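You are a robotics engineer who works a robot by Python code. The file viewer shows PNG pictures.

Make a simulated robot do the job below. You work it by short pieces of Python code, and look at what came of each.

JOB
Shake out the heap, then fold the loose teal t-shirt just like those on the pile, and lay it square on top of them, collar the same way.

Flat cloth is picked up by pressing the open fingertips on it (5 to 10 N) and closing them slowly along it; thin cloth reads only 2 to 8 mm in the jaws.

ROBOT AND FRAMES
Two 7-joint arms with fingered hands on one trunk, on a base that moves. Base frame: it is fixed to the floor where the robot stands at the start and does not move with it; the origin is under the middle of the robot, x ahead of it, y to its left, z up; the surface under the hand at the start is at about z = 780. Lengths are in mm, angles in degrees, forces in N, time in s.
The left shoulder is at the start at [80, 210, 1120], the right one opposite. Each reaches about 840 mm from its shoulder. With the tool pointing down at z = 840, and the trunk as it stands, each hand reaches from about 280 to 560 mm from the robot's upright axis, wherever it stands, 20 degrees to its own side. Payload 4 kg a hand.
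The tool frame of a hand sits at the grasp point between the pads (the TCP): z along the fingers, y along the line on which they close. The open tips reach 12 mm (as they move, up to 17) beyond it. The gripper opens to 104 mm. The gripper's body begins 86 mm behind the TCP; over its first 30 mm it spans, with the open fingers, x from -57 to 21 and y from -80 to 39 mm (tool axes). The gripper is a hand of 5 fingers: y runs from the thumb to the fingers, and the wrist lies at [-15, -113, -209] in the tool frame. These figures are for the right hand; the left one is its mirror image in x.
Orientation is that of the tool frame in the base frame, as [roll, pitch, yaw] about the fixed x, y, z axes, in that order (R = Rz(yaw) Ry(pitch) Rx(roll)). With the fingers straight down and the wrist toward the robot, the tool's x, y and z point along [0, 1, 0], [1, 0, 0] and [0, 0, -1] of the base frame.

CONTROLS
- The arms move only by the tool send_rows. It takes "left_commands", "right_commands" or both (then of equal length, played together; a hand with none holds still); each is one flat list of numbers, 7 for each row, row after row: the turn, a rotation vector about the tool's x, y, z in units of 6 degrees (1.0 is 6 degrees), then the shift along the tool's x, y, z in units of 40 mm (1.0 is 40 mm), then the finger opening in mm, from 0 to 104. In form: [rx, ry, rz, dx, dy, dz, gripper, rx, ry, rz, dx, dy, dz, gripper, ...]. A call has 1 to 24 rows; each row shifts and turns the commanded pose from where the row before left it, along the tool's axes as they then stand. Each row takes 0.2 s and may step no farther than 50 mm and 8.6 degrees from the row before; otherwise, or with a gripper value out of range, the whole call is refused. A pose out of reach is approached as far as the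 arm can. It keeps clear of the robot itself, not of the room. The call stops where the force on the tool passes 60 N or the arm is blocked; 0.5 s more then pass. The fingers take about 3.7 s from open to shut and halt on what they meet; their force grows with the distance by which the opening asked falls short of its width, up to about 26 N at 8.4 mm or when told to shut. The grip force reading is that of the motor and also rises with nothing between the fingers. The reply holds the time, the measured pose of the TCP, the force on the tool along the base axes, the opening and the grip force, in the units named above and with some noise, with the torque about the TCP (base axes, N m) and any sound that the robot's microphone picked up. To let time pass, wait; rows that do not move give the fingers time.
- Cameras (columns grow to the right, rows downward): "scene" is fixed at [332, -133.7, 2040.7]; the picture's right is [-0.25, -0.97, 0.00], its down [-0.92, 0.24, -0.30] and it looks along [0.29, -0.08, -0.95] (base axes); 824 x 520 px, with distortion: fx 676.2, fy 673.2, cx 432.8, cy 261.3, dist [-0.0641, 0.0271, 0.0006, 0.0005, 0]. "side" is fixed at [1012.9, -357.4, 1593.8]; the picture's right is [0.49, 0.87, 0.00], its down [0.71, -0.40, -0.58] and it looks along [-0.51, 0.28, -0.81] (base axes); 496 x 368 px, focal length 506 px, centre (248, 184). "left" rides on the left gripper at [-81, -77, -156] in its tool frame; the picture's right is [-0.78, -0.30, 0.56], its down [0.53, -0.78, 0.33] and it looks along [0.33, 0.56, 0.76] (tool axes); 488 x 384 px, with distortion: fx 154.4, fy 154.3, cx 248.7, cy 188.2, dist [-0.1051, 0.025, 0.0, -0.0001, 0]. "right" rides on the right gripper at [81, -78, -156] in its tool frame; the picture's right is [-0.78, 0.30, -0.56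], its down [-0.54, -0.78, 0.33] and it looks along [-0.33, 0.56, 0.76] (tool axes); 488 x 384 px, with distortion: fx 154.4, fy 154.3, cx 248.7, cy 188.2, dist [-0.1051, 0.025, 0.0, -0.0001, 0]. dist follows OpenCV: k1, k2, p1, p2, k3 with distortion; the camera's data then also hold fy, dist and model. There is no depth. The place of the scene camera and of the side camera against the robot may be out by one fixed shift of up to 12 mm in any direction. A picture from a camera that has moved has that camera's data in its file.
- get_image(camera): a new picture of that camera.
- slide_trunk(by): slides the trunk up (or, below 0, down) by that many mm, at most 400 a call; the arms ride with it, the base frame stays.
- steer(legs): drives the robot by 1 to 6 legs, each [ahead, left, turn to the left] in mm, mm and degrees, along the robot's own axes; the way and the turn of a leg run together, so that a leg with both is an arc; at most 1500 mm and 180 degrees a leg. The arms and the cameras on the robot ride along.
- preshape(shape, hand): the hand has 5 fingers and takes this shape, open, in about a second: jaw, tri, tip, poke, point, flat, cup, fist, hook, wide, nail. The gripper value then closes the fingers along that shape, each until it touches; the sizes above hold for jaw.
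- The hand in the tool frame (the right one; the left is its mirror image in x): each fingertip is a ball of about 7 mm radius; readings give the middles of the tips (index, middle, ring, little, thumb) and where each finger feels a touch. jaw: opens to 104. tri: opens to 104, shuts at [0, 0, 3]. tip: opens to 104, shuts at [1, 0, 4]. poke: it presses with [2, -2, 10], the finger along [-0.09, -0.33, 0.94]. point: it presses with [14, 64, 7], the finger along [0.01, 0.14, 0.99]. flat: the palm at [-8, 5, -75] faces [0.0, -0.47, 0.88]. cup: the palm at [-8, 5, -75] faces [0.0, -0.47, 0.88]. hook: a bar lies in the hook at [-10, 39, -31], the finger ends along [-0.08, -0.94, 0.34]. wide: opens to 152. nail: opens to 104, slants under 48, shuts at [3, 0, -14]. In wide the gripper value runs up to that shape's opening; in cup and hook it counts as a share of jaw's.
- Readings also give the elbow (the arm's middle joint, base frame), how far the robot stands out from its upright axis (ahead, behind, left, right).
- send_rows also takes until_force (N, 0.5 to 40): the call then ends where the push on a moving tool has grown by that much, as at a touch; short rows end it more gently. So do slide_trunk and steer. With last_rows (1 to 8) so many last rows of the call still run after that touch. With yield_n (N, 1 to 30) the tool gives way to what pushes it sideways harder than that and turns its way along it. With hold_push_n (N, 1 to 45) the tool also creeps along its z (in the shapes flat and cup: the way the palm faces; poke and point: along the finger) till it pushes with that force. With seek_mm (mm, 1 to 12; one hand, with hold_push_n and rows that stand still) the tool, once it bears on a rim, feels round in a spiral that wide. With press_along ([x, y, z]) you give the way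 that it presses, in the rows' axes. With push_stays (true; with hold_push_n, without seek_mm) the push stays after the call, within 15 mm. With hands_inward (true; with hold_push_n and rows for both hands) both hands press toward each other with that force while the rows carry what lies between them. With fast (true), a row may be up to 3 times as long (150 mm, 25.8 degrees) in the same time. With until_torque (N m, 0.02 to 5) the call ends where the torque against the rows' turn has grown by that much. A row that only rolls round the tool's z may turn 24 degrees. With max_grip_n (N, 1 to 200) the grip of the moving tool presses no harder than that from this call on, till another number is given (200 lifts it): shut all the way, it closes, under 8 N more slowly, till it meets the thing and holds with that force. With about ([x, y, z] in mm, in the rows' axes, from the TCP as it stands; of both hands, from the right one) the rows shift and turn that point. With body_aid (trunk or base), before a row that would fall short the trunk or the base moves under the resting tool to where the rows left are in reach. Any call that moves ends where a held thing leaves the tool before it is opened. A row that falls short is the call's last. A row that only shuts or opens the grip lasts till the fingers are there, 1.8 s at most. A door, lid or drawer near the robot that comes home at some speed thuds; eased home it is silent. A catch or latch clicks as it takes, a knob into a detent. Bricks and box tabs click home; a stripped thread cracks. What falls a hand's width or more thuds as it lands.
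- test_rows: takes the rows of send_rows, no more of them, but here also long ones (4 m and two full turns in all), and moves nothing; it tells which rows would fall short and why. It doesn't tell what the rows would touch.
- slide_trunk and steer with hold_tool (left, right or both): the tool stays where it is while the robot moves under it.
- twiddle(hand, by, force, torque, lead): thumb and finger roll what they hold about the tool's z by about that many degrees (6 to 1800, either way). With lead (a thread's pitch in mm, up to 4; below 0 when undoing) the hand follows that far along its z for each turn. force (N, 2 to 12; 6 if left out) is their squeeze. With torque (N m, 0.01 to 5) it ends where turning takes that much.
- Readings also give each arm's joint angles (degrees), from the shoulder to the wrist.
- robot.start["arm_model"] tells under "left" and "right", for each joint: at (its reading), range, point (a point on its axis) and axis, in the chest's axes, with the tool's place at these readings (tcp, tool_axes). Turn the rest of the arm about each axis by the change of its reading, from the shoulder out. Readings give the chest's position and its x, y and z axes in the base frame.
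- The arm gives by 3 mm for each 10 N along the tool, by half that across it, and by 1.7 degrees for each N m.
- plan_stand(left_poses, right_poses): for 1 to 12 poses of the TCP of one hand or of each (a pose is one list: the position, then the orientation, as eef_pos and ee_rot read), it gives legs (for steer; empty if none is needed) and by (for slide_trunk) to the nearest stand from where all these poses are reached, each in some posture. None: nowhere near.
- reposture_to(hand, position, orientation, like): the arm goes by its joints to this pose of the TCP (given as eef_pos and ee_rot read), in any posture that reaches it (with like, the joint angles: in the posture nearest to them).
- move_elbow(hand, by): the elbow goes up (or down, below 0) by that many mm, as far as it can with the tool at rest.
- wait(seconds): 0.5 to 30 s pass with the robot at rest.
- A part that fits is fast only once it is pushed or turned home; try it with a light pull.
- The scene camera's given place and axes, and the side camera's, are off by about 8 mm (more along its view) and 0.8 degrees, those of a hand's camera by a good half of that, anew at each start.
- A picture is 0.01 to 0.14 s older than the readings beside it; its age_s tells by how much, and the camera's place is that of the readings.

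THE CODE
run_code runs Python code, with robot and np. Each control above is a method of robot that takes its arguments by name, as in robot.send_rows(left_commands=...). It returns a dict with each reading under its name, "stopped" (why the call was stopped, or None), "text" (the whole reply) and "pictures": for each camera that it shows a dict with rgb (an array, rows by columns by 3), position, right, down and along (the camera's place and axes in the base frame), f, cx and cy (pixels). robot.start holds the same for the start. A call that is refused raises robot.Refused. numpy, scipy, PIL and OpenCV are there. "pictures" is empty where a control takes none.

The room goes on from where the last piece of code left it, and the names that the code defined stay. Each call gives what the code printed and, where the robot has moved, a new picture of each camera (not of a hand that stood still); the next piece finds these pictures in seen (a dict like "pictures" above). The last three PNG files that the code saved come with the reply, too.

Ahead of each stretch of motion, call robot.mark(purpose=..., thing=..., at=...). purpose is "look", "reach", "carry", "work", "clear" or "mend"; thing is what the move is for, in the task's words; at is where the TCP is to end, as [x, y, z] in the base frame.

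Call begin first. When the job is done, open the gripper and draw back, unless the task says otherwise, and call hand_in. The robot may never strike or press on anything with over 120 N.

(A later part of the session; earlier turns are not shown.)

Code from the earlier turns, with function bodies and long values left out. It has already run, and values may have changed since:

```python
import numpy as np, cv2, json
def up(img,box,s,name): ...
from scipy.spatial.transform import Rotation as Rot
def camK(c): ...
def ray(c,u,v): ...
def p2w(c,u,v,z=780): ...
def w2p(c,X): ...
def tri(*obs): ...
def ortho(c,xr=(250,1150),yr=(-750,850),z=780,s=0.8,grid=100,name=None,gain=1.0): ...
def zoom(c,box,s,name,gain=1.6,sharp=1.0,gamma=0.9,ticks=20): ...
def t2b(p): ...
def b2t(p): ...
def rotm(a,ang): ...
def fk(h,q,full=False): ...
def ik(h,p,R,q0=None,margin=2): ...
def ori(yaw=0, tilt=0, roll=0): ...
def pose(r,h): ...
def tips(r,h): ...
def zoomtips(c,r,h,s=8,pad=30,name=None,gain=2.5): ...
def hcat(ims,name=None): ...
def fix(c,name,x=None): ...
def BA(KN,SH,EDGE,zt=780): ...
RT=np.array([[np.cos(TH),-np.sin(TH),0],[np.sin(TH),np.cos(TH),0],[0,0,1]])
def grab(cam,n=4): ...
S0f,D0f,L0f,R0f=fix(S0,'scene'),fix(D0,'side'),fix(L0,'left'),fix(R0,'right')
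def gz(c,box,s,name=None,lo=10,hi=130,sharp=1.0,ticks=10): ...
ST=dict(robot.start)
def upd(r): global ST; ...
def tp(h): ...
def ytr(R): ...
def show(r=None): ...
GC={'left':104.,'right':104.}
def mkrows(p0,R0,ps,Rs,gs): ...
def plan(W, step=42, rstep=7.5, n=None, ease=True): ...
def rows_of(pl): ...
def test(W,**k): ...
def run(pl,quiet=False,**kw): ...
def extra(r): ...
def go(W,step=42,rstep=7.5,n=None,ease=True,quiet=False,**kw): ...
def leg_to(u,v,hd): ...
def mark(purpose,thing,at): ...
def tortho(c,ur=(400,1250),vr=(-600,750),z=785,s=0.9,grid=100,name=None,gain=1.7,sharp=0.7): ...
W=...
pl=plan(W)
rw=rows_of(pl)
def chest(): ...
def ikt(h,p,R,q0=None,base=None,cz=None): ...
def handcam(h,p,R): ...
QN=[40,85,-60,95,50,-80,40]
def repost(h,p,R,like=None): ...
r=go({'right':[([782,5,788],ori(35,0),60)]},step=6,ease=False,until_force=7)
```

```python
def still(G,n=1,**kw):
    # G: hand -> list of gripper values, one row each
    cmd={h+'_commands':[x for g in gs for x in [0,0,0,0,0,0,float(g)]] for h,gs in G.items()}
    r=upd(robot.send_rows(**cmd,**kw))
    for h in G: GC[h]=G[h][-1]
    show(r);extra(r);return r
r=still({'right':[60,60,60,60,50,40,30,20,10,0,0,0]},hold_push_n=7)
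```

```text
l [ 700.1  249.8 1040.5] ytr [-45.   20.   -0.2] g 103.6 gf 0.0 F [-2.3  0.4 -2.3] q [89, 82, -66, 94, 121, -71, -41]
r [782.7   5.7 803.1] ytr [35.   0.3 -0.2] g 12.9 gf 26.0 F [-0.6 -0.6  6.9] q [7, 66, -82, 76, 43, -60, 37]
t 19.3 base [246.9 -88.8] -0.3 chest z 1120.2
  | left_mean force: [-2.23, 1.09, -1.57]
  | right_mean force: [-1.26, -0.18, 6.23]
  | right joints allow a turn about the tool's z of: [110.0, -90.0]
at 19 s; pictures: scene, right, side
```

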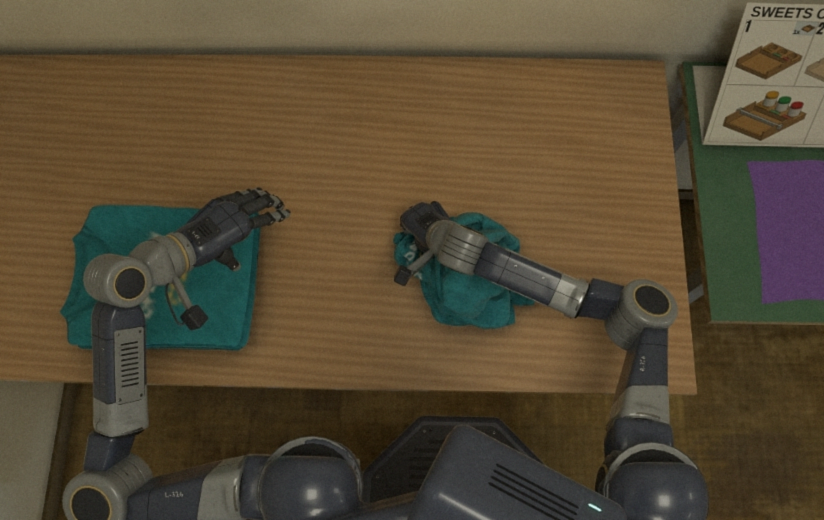

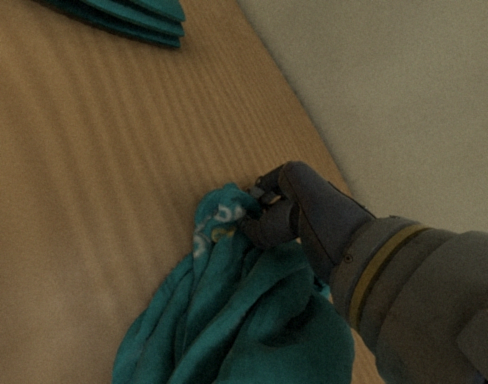

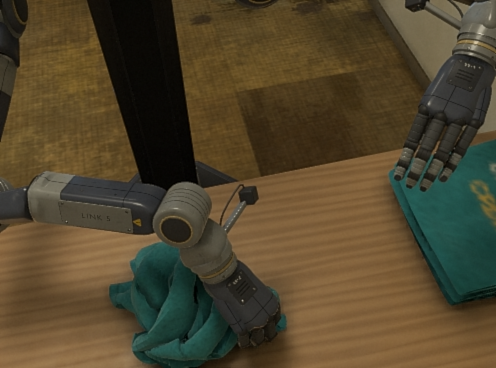

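```python
mark('work','loose teal t-shirt: lift the heap to shake it out',[720,-90,1600])
go({'right':[([775,-10,900],ori(35,3),0),([745,-60,1100],ori(30,22),0),([720,-90,1260],ori(25,40),0)]},step=38)
r=upd(robot.slide_trunk(by=335));show(r);extra(r)
```

```text
13 rows
l [ 700.5  249.6 1040.4] ytr [-45.   19.9  -0.3] g 103.6 gf 0.0 F [-3.4  0.1 -2.1] q [89, 82, -66, 94, 121, -71, -41]
r [ 721.   -90.  1257.6] ytr [25.3 39.7 -0.3] g 7.3 gf 25.8 F [-0.2  0.3 -1.8] q [24, 103, -43, 108, 52, -88, 50]
t 22.6 base [246.9 -88.8] -0.3 chest z 1120.2
  | right joints allow a turn about the tool's z of: [40.0, -110.0]
l [ 700.9  250.4 1374.4] ytr [-45.   19.9  -0.3] g 103.6 gf 0.0 F [-3.4  1.3 -2.2] q [90, 82, -66, 94, 121, -71, -41]
r [ 721.8  -89.  1592.5] ytr [25.3 39.6 -0.3] g 7.3 gf 26.1 F [-0.   0.4 -2.8] q [24, 103, -43, 108, 52, -88, 50]
t 27.8 base [246.9 -88.8] -0.3 chest z 1454.9
at 28 s; pictures: scene, right, left, side
```

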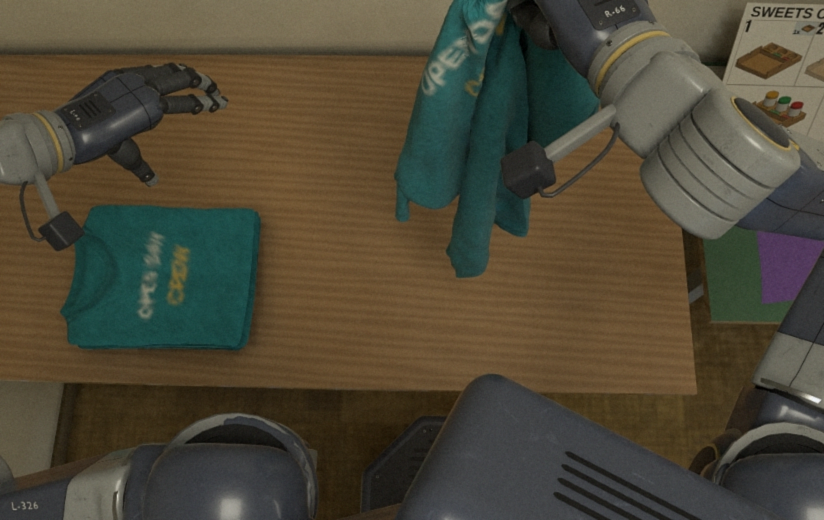

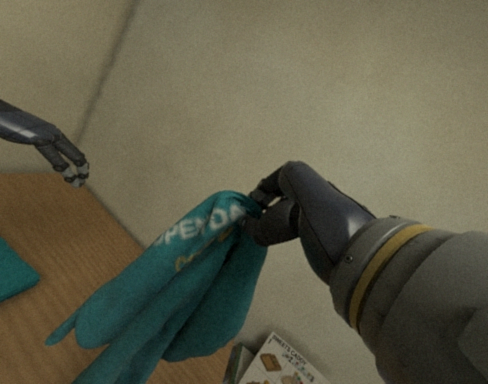

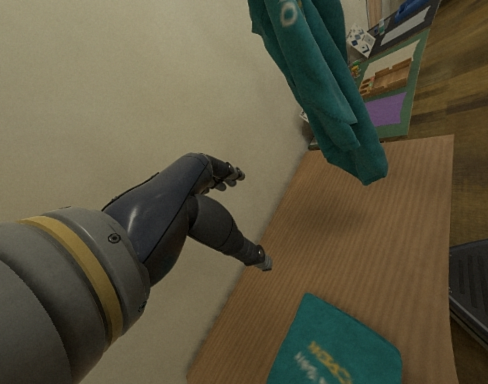

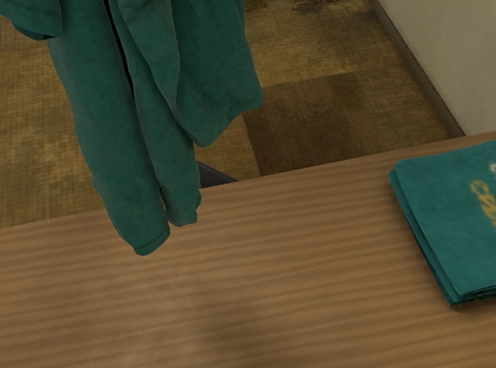

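```python
show()
S1=grab('scene',4);D1=grab('side',4);L1=grab('left',4);R1=grab('right',4)
zoom(S1,(370,0,620,290),4,'a.png',gain=2.2)
zoom(D1,(0,0,290,270),4,'b.png',gain=2.4)
hcat([zoom(L1,(235,0,400,195),4,None,gain=2.4),zoom(R1,(35,170,290,384),3,None,gain=2.4)],'c.png')
```

```text
l [ 700.9  250.4 1374.4] ytr [-45.   19.9  -0.3] g 103.6 gf 0.0 F [-3.4  1.3 -2.2] q [90, 82, -66, 94, 121, -71, -41]
r [ 721.8  -89.  1592.5] ytr [25.3 39.6 -0.3] g 7.3 gf 26.1 F [-0.   0.4 -2.8] q [24, 103, -43, 108, 52, -88, 50]
t 27.8 base [246.9 -88.8] -0.3 chest z 1454.9
at 28 s; pictures: a.png, b.png, c.png
```

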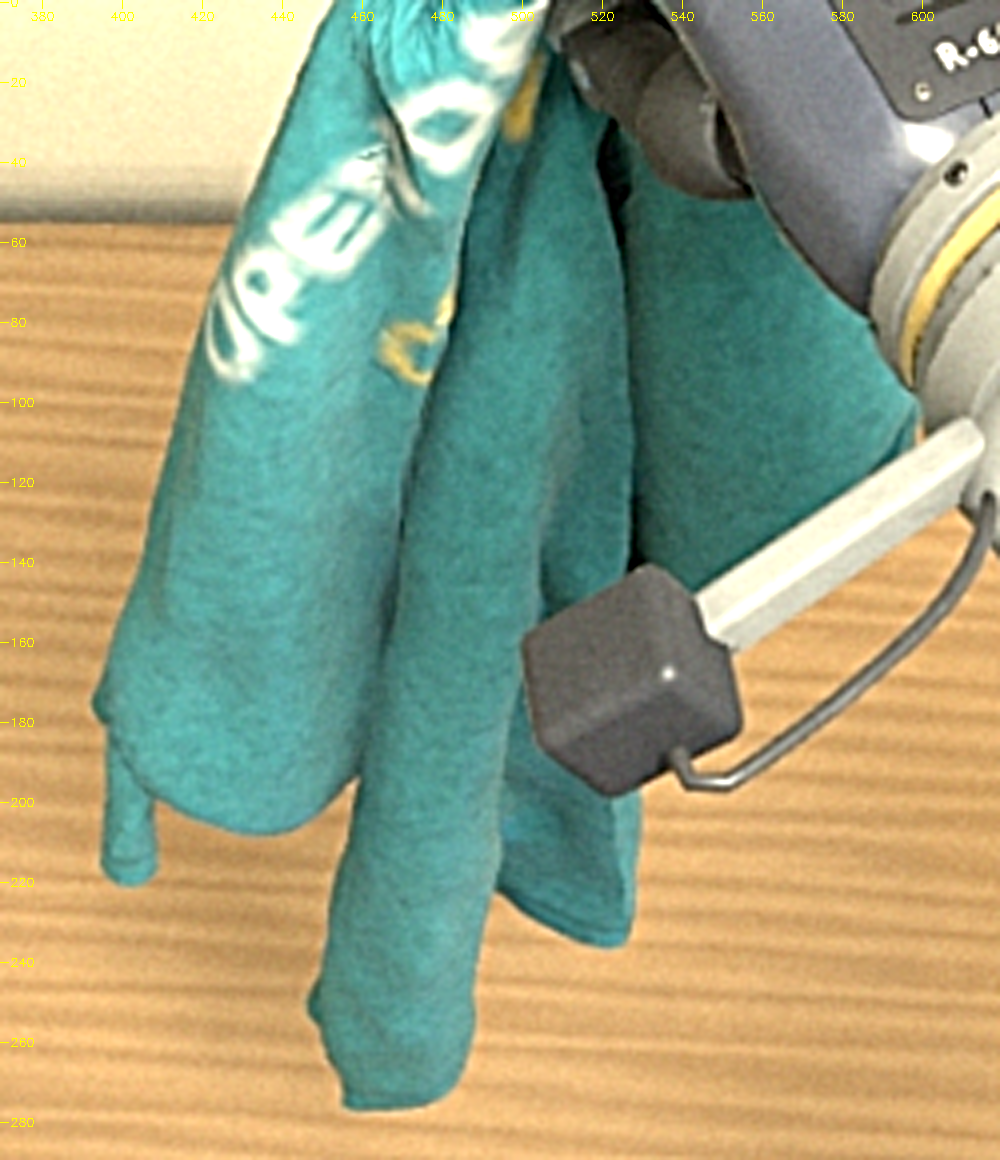

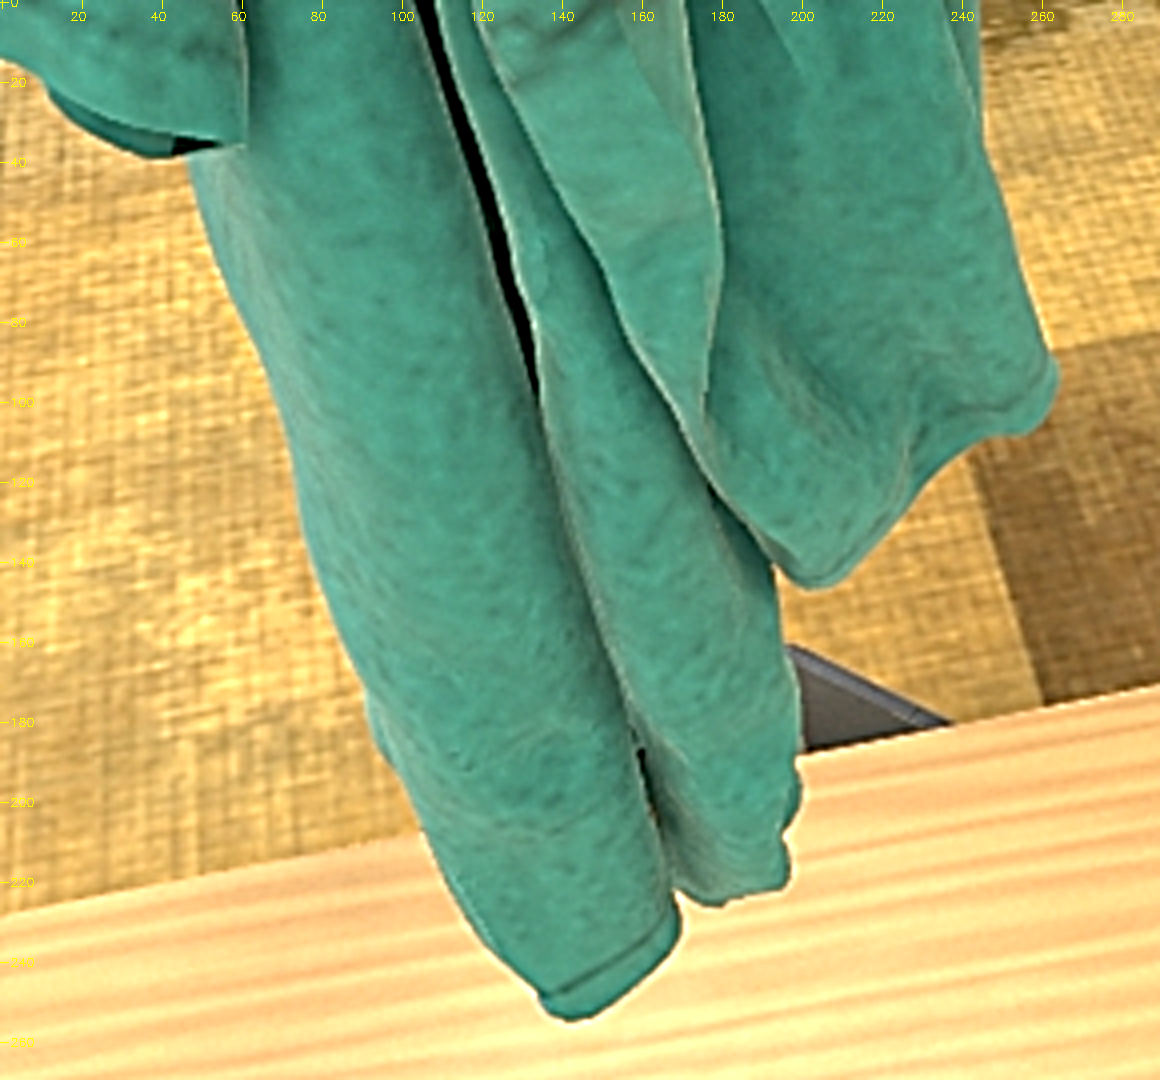

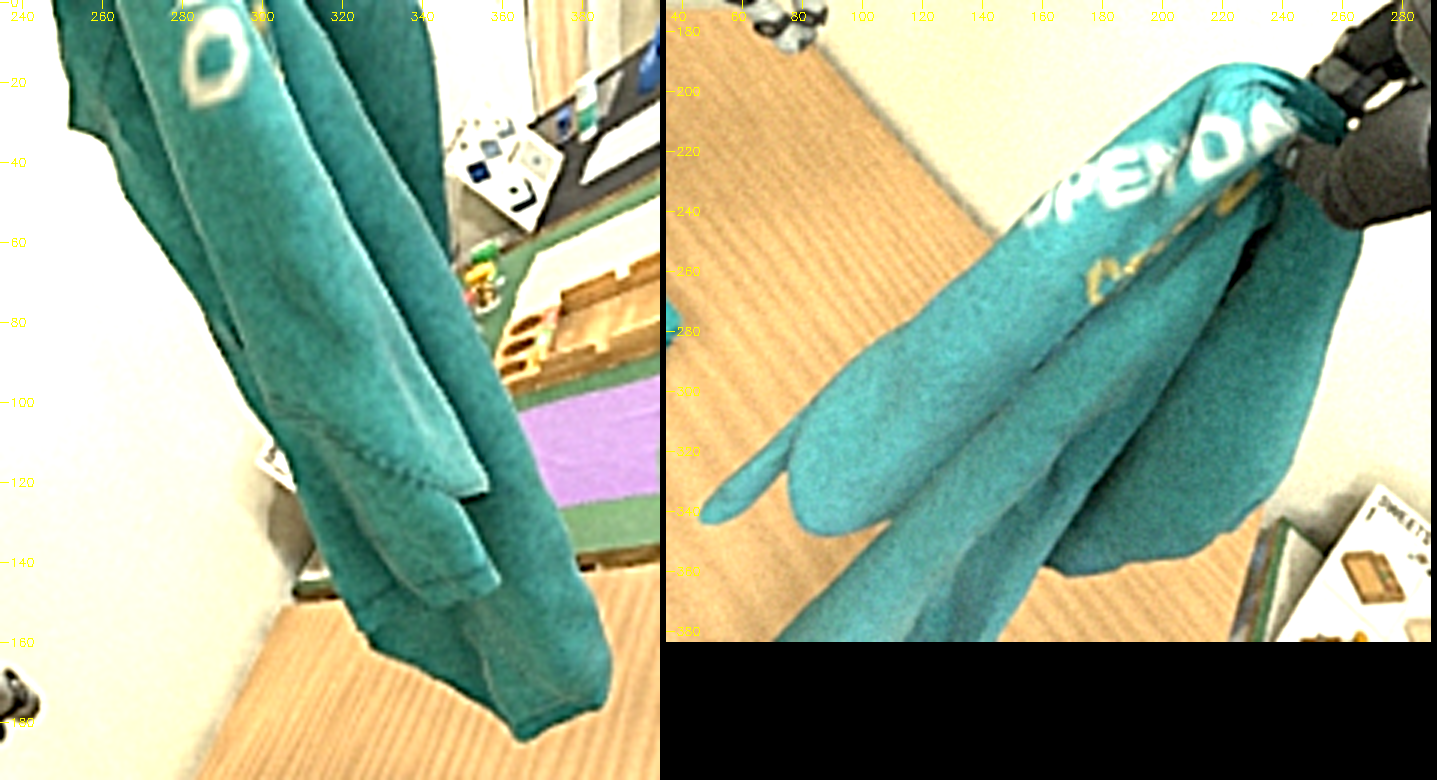

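```python
def T3(*o):
    X,e=tri(*o);return b2t(X).round().tolist(),e
print('R cuff a',T3((S1,402,220),(L1,358,146),(R1,48,343),(D1,262,100)))
print('R cuff b',T3((L1,330,137),(D1,203,146)),T3((L1,343,151),(D1,203,146)))
print('R armpit',T3((S1,394,176),(L1,356,122)))
print('hem1',T3((S1,456,276),(L1,385,176)),T3((S1,456,276),(L1,365,184)),T3((S1,456,276),(D1,196,221)),T3((L1,365,184),(D1,196,221)))
print('hem2',T3((S1,524,236),(D1,138,252)),T3((L1,327,161),(D1,143,254)))
print('L cuff',T3((R1,170,361),(D1,60,36)),T3((S1,598,102),(R1,240,330)))
print('O',T3((S1,427,86),(L1,289,14),(R1,159,240)))
q=None
for p,o in [([720,-90,1592],(25,40)),([770,20,1520],(70,35)),([790,60,1430],(105,30))]:
    a=ikt('right',p,ori(*o),q);q=a[0];print(a)
for p,o in [([790,60,1430],(105,30)),([790,-100,1200],(105,25)),([790,-250,1000],(100,15)),([790,-380,830],(95,10))]:
    for cz in (1455,1300,1200):
        a=ikt('right',p,ori(*o),q,cz=cz);print(p,cz,a)
```

```text
R cuff a ([673.0, 16.0, 1213.0], [6.3, 30.1, 7.7, 32.0])
R cuff b ([750.0, -51.0, 1221.0], [13.0, 13.0]) ([721.0, -43.0, 1179.0], [6.5, 6.5])
R armpit ([662.0, 18.0, 1317.0], [17.9, 17.9])
hem1 ([637.0, -61.0, 1061.0], [0.4, 0.4]) ([674.0, -62.0, 1010.0], [21.8, 21.8]) ([670.0, -60.0, 946.0], [3.5, 3.5]) ([701.0, -63.0, 1005.0], [7.1, 7.1])
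hem2 ([726.0, -157.0, 993.0], [16.4, 16.4]) ([802.0, -112.0, 1097.0], [14.1, 14.1])
L cuff ([699.0, -147.0, 1317.0], [5.1, 5.1]) ([687.0, -178.0, 1484.0], [3.3, 3.3])
O ([696.0, -21.0, 1494.0], [3.5, 2.3, 1.9])
(array([ 24., 102., -43., 109.,  52., -87.,  50.]), np.float64(0.0), array([ 590., -434., 1505.]))
(array([  9.,  83., -39.,  79.,  81., -66., -10.]), np.float64(0.0), array([ 615., -361., 1402.]))
(array([ -8.,  87., -34.,  32., 102., -88., -64.]), np.float64(0.0), array([ 623., -267., 1422.]))
[790, 60, 1430] 1455 (array([ -8.,  87., -34.,  32., 102., -88., -64.]), np.float64(0.0), array([ 623., -267., 1423.]))
[790, 60, 1430] 1300 (array([-16., 113., -33.,   4., 102., -95., -65.]), np.float64(8.9), array([ 601., -231., 1402.]))
[790, 60, 1430] 1200 (array([-15., 121., -32.,   4., 102., -92., -58.]), np.float64(40.1), array([ 585., -239., 1341.]))
[790, -100, 1200] 1455 (array([ 12.,  60., -40.,  44.,  96., -93., -85.]), np.float64(0.0), array([ 570., -366., 1293.]))
[790, -100, 1200] 1300 (array([  12.,   74.,  -35.,   49.,  101., -100.,  -68.]), np.float64(0.0), array([ 602., -369., 1204.]))
[790, -100, 1200] 1200 (array([   9.,   87.,  -32.,   42.,  104., -104.,  -61.]), np.float64(0.0), array([ 619., -358., 1171.]))
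[790, -250, 1000] 1455 (array([  18.,   56.,  -46.,   14.,   90.,  -88., -119.]), np.float64(0.0), array([ 553., -387., 1279.]))
[790, -250, 1000] 1300 (array([ 29.,  58., -45.,  47.,  89., -99., -91.]), np.float64(0.0), array([ 536., -432., 1132.]))
[790, -250, 1000] 1200 (array([  29.,   66.,  -41.,   53.,   94., -105.,  -79.]), np.float64(0.0), array([ 554., -441., 1066.]))
[790, -380, 830] 1455 (array([  25.,   48.,  -48.,    4.,   87.,  -66., -137.]), np.float64(66.1), array([ 513., -405., 1246.]))
[790, -380, 830] 1300 (array([  26.,   61.,  -49.,    4.,   87.,  -88., -128.]), np.float64(8.8), array([ 548., -426., 1144.]))
[790, -380, 830] 1200 (array([  36.,   61.,  -49.,   28.,   86.,  -98., -110.]), np.float64(0.0), array([ 525., -462., 1046.]))
at 28 s; pictures: none, as the robot has not moved
```

```python
def shake(hands,D,g=0):
    pl={}
    for h in hands:
        p,R=tp(h);pl[h]=(np.array([p+np.array(d,float) for d in D]),np.array([R]*len(D)),np.full(len(D),g))
    return run(pl,fast=True)
mark('work','loose teal t-shirt: shake it out',[722,-89,1592])
r=shake(['right'],[(0,0,25),(15,0,-65),(-10,0,25),(15,0,-65),(-10,0,25),(15,0,-65),(0,0,-20),(0,0,-20)])
q=None
for cz in (1455,1350,1300,1250):
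  q=None
  for p,o in [([720,0,1520],(70,35)),([720,110,1440],(112,30)),([720,-60,1270],(112,25)),([720,-250,1030],(110,15)),([720,-400,820],(108,10))]:
    a=ikt('right',p,ori(*o),q,cz=cz);q=a[0];print(cz,p,a)
```

```text
8 rows
l [ 700.1  250.5 1375.4] ytr [-45.   20.   -0.2] g 103.6 gf 0.1 F [-3.8  0.6 -0.9] q [90, 82, -66, 94, 121, -71, -41]
r [ 719.7  -89.3 1572.5] ytr [25.3 39.7 -0.3] g 6.6 gf 26.0 F [-0.2 -1.  -2.4] q [24, 100, -45, 112, 50, -87, 52]
t 30.7 base [246.9 -88.8] -0.3 chest z 1455.7
  | right joints allow a turn about the tool's z of: [40.0, -120.0]
1455 [720, 0, 1520] (array([ 13.,  80., -37.,  92.,  79., -70.,  -2.]), np.float64(0.0), array([ 607., -377., 1386.]))
1455 [720, 110, 1440] (array([-13.,  84., -34.,  42., 101., -88., -58.]), np.float64(0.0), array([ 617., -242., 1408.]))
1455 [720, -60, 1270] (array([ 11.,  58., -38.,  64.,  97., -97., -69.]), np.float64(0.0), array([ 565., -359., 1284.]))
1455 [720, -250, 1030] (array([  31.,   45.,  -49.,   45.,   82.,  -98., -109.]), np.float64(0.0), array([ 492., -418., 1236.]))
1455 [720, -400, 820] (array([  29.,   46.,  -52.,    4.,   82.,  -74., -148.]), np.float64(54.9), array([ 501., -414., 1240.]))
1350 [720, 0, 1520] (array([  7.,  95., -28.,  77.,  81., -79.,  -2.]), np.float64(0.0), array([ 622., -343., 1362.]))
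1350 [720, 110, 1440] (array([-19., 100., -24.,  26.,  94., -95., -56.]), np.float64(0.0), array([ 610., -207., 1385.]))
1350 [720, -60, 1270] (array([   4.,   68.,  -24.,   64.,   95., -106.,  -57.]), np.float64(0.0), array([ 595., -329., 1220.]))
1350 [720, -250, 1030] (array([  30.,   46.,  -35.,   61.,   78., -111.,  -94.]), np.float64(0.0), array([ 498., -411., 1132.]))
1350 [720, -400, 820] (array([  29.,   55.,  -45.,    4.,   75.,  -91., -143.]), np.float64(12.6), array([ 525., -426., 1166.]))
1300 [720, 0, 1520] (array([  4., 104., -26.,  67.,  82., -82.,  -3.]), np.float64(0.0), array([ 620., -327., 1355.]))
1300 [720, 110, 1440] (array([-24., 113., -21.,   7.,  90., -97., -61.]), np.float64(0.0), array([ 588., -192., 1400.]))
1300 [720, -60, 1270] (array([   2.,   74.,  -20.,   61.,   95., -109.,  -53.]), np.float64(0.0), array([ 608., -317., 1201.]))
1300 [720, -250, 1030] (array([  31.,   51.,  -38.,   65.,   85., -113.,  -86.]), np.float64(0.0), array([ 509., -426., 1100.]))
1300 [720, -400, 820] (array([  33.,   55.,  -46.,   13.,   75.,  -98., -136.]), np.float64(0.0), array([ 518., -442., 1119.]))
1250 [720, 0, 1520] (array([  1., 113., -25.,  55.,  83., -84.,  -6.]), np.float64(0.0), array([ 609., -313., 1350.]))
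1250 [720, 110, 1440] (array([-24., 119., -24.,   4.,  94., -96., -59.]), np.float64(14.2), array([ 577., -197., 1379.]))
1250 [720, -60, 1270] (array([   2.,   82.,  -21.,   56.,   99., -109.,  -50.]), np.float64(0.0), array([ 620., -318., 1192.]))
1250 [720, -250, 1030] (array([  33.,   57.,  -41.,   67.,   93., -113.,  -79.]), np.float64(0.0), array([ 521., -445., 1076.]))
1250 [720, -400, 820] (array([  41.,   54.,  -52.,   31.,   80., -103., -125.]), np.float64(0.0), array([ 494., -465., 1066.]))
at 31 s; pictures: scene, right, side
```

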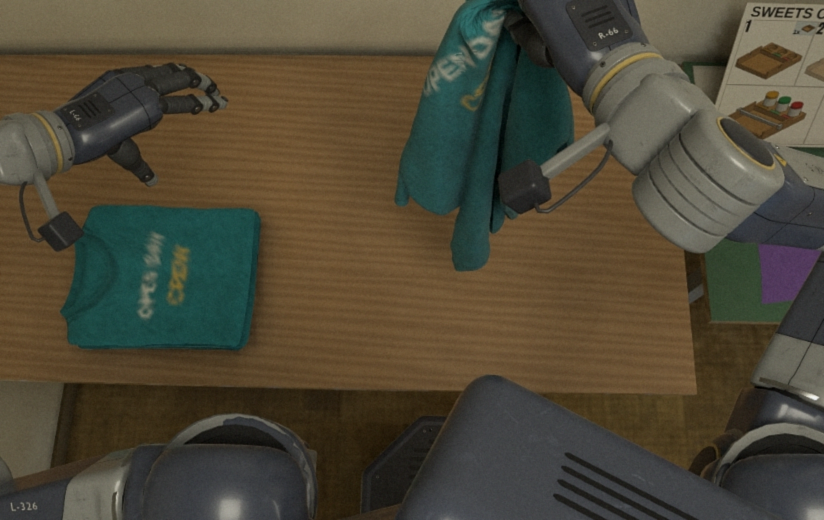

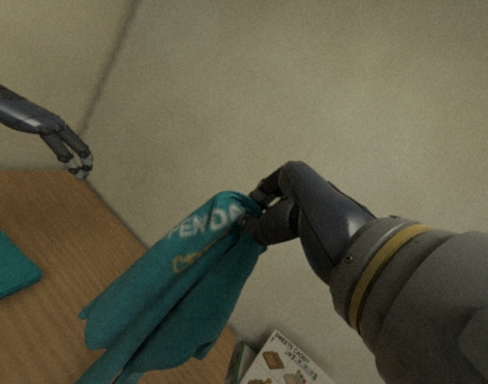

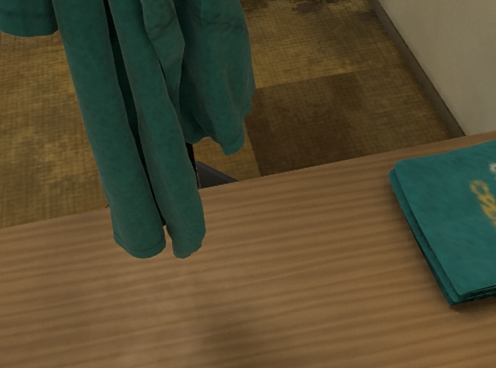

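```python
def tgo(W,**k):
    pk={a:k[a] for a in ('step','rstep','n','ease') if a in k};kw={a:b for a,b in k.items() if a not in pk}
    pl=plan(W,**pk);rw=rows_of(pl);N=len(next(iter(rw.values())))//7
    if N<=24: tr_=rw
    else:
        idx=np.unique(np.linspace(0,N-1,24).round().astype(int));tr_=rows_of({h:tuple(a[idx] for a in v) for h,v in pl.items()})
    r=robot.test_rows(**{h+'_commands':v for h,v in tr_.items()})
    if 'every row is in reach' not in r['text']:
        print('NOT RUN',N,'rows:','\n'.join(l for l in r['text'].split('\n') if 'fingertips' not in l));return None
    return run(pl,**kw)
mark('carry','loose teal t-shirt: lay it out on the table to find its shoulders',[705,-400,825])
r=tgo({'right':[([705,70,1590],ori(108,32),0)],'left':[([660,430,1400],ori(-45,20),104)]},rstep=6.5)
if r: r=upd(robot.slide_trunk(by=-165));show(r);extra(r)
```

```text
13 rows
l [ 659.9  430.2 1400. ] ytr [-45.   20.   -0.2] g 103.6 gf 0.1 F [-3.6  0.2 -1.2] q [89, 87, -59, 58, 126, -96, -65]
r [ 705.6   70.  1590.7] ytr [107.9  32.1   0.1] g 1.0 gf 25.8 F [-2.6 -0.3  2. ] q [-9, 101, -32, 40, 107, -91, -44]
t 34.1 base [246.9 -88.8] -0.3 chest z 1455.8
  | left joints allow a turn about the tool's z of: [30.0, -90.0]
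  | right joints allow a turn about the tool's z of: [80.0, -20.0]
l [ 659.5  429.6 1235.7] ytr [-45.   20.   -0.2] g 103.6 gf 0.0 F [-1.5 -0.9 -1.2] q [90, 88, -60, 58, 128, -96, -66]
r [ 704.6   70.1 1426.2] ytr [107.9  32.1   0. ] g 0.0 gf 26.0 F [-1.7 -1.   3. ] q [-9, 101, -34, 40, 109, -90, -44]
t 36.8 base [246.9 -88.8] -0.3 chest z 1290.6
at 37 s; pictures: scene, right, left, side
```

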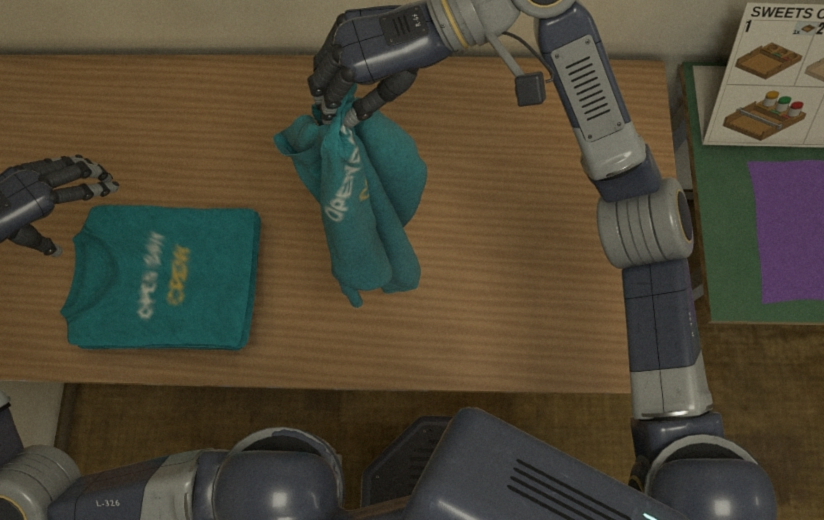

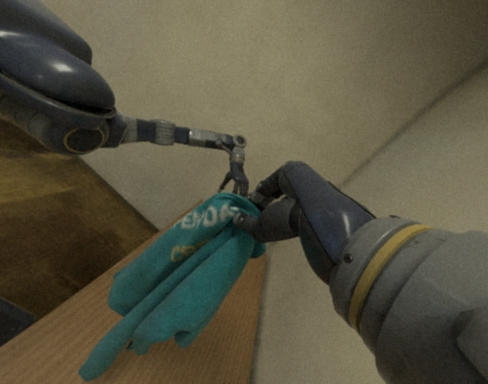

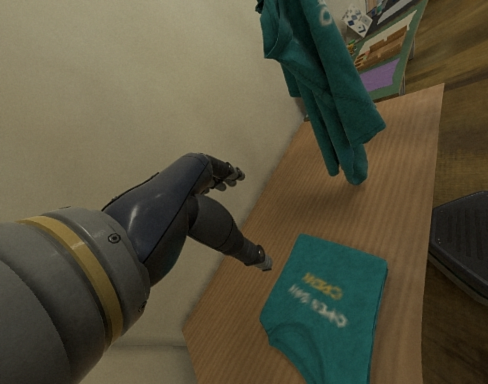

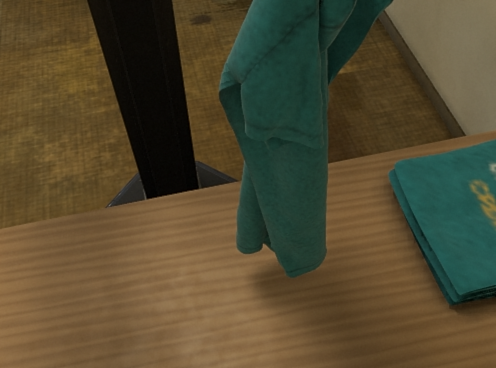

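```python
r=tgo({'right':[([705,50,1310],ori(108,30),0),([705,-90,1100],ori(108,22),0),([705,-260,920],ori(108,14),0),([705,-400,825],ori(105,10),0)]},step=44)
```

```text
18 rows
l [ 660.   429.4 1234.6] ytr [-45.   20.   -0.2] g 103.6 gf 0.1 F [-3.   1.6 -0.8] q [89, 88, -60, 57, 127, -96, -66]
r [ 706.1 -400.1  825.1] ytr [105.3  10.4  -0.3] g 0.0 gf 25.9 F [-2.8  1.9  6.4] q [43, 50, -54, 31, 80, -100, -126]
t 42.3 base [246.9 -88.8] -0.3 chest z 1289.8
  | right joints allow a turn about the tool's z of: [290.0, -50.0]
at 42 s; pictures: scene, right, side
```

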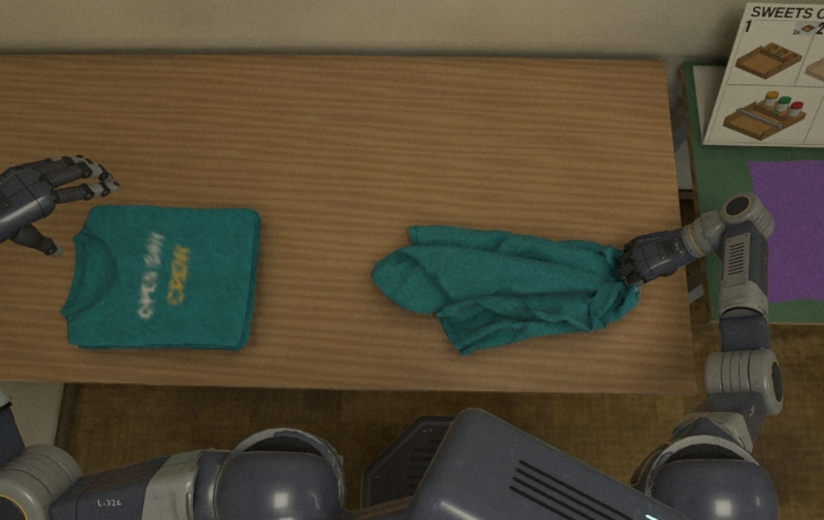

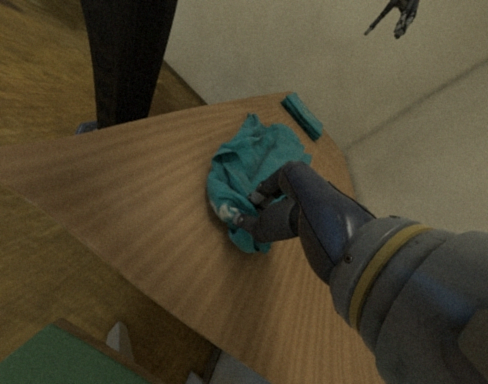

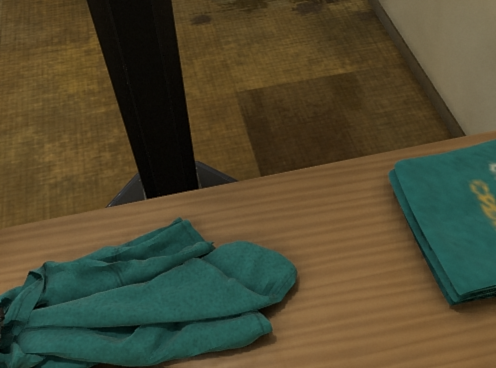

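```python
S2=grab('scene',6);D2=grab('side',6);R2=grab('right',4)
gz(S2,(360,205,660,365),4,'a.png',lo=15,hi=110,ticks=20)
gz(D2,(0,205,305,368),4,'b.png',lo=15,hi=120,ticks=20)
tortho(S2,ur=(520,860),vr=(-480,130),z=800,s=2,grid=50,name='c.png',gain=2.2);
```

```text
at 43 s; pictures: a.png, b.png, c.png
```

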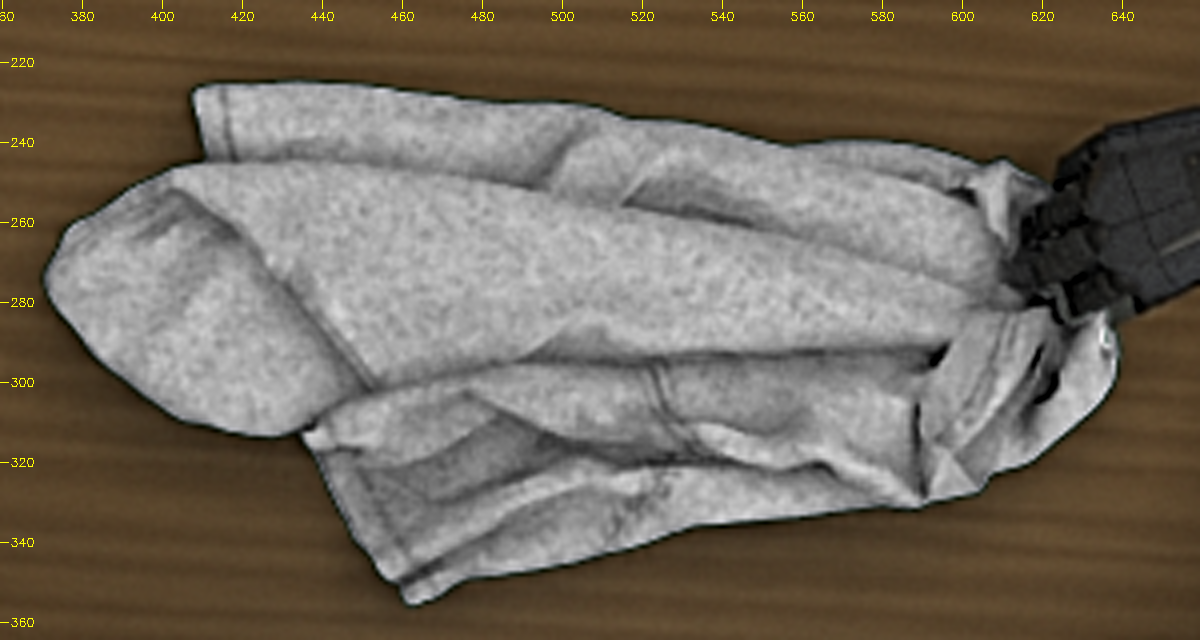

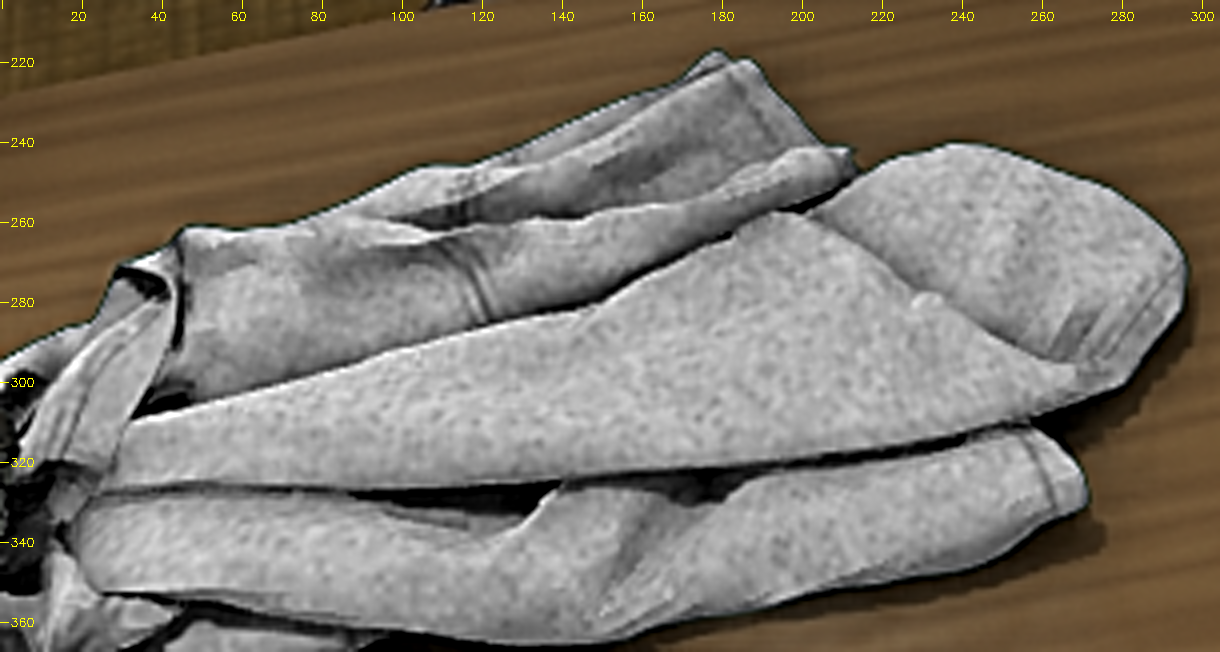

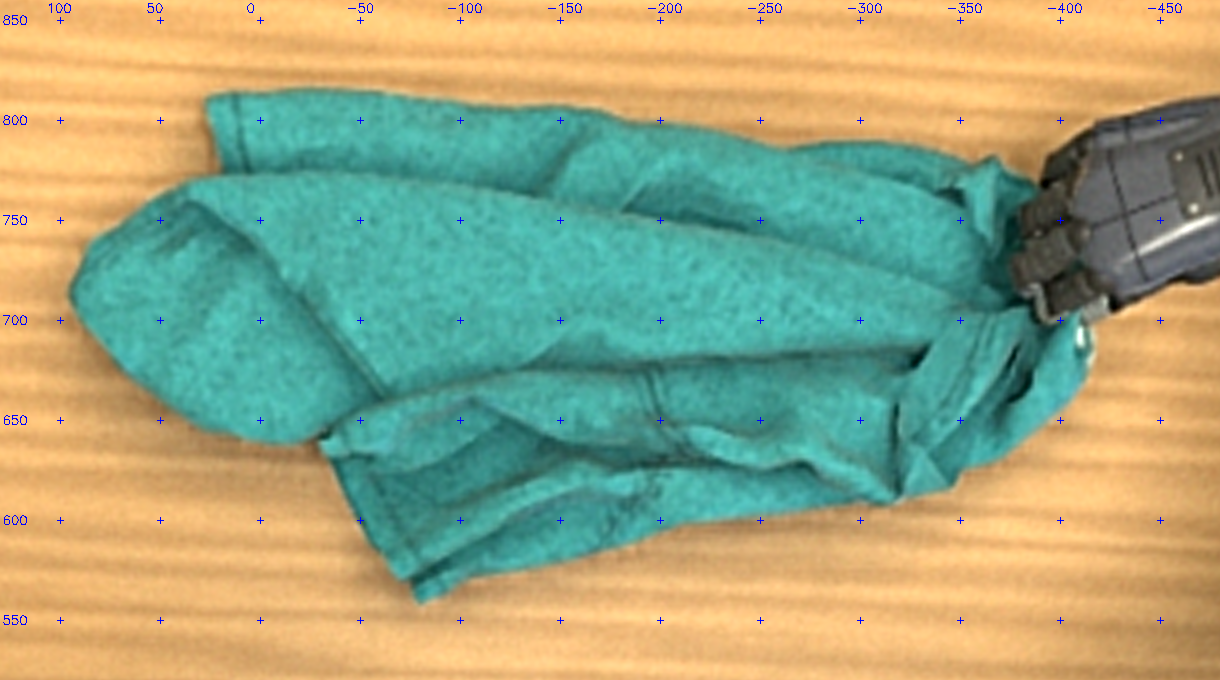

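```python
mark('clear','collar of the loose teal t-shirt',[590,-420,960])
still({'right':[45]})
r=tgo({'right':[([700,-415,900],ori(100,10),50),([590,-420,970],ori(45,10),50)]})
S3=grab('scene',6);D3=grab('side',6);R3=grab('right',4)
gz(S3,(490,215,670,350),7,'a.png',lo=15,hi=110,ticks=10)
gz(D3,(0,240,170,368),6,'b.png',lo=15,hi=120,ticks=10)
zoom(R3,(60,60,300,300),4,'c.png',gain=2.4);
```

```text
l [ 660.1  429.1 1234.5] ytr [-45.   19.9  -0.2] g 103.6 gf 0.2 F [-2.2  0.5 -2.8] q [89, 88, -60, 57, 127, -96, -66]
r [ 707.3 -399.9  823.8] ytr [105.2  10.1  -0.1] g 46.2 gf 0.1 F [-3.2 -1.4  3.7] q [43, 50, -54, 31, 80, -99, -126]
t 45.2 base [246.9 -88.8] -0.3 chest z 1289.8
  | left_mean force: [-2.13, 2.23, -2.13]
  | right_mean force: [-2.68, 0.92, 4.12]
  | right joints allow a turn about the tool's z of: [290.0, -50.0]
10 rows
l [ 660.1  429.5 1234.3] ytr [-45.   19.9  -0.3] g 103.6 gf 0.0 F [-3.7 -0.4 -1. ] q [89, 88, -60, 57, 127, -96, -66]
r [ 589.6 -419.1  970.5] ytr [44.9  9.7 -0.1] g 49.3 gf 0.0 F [-0.9  0.9  0.4] q [93, 14, -45, 109, 62, -108, -67]
t 47.7 base [246.9 -88.8] -0.3 chest z 1290.2
  | right joints allow a turn about the tool's z of: [120.0, -160.0]
at 48 s; pictures: scene, right, side, a.png, b.png, c.png
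```

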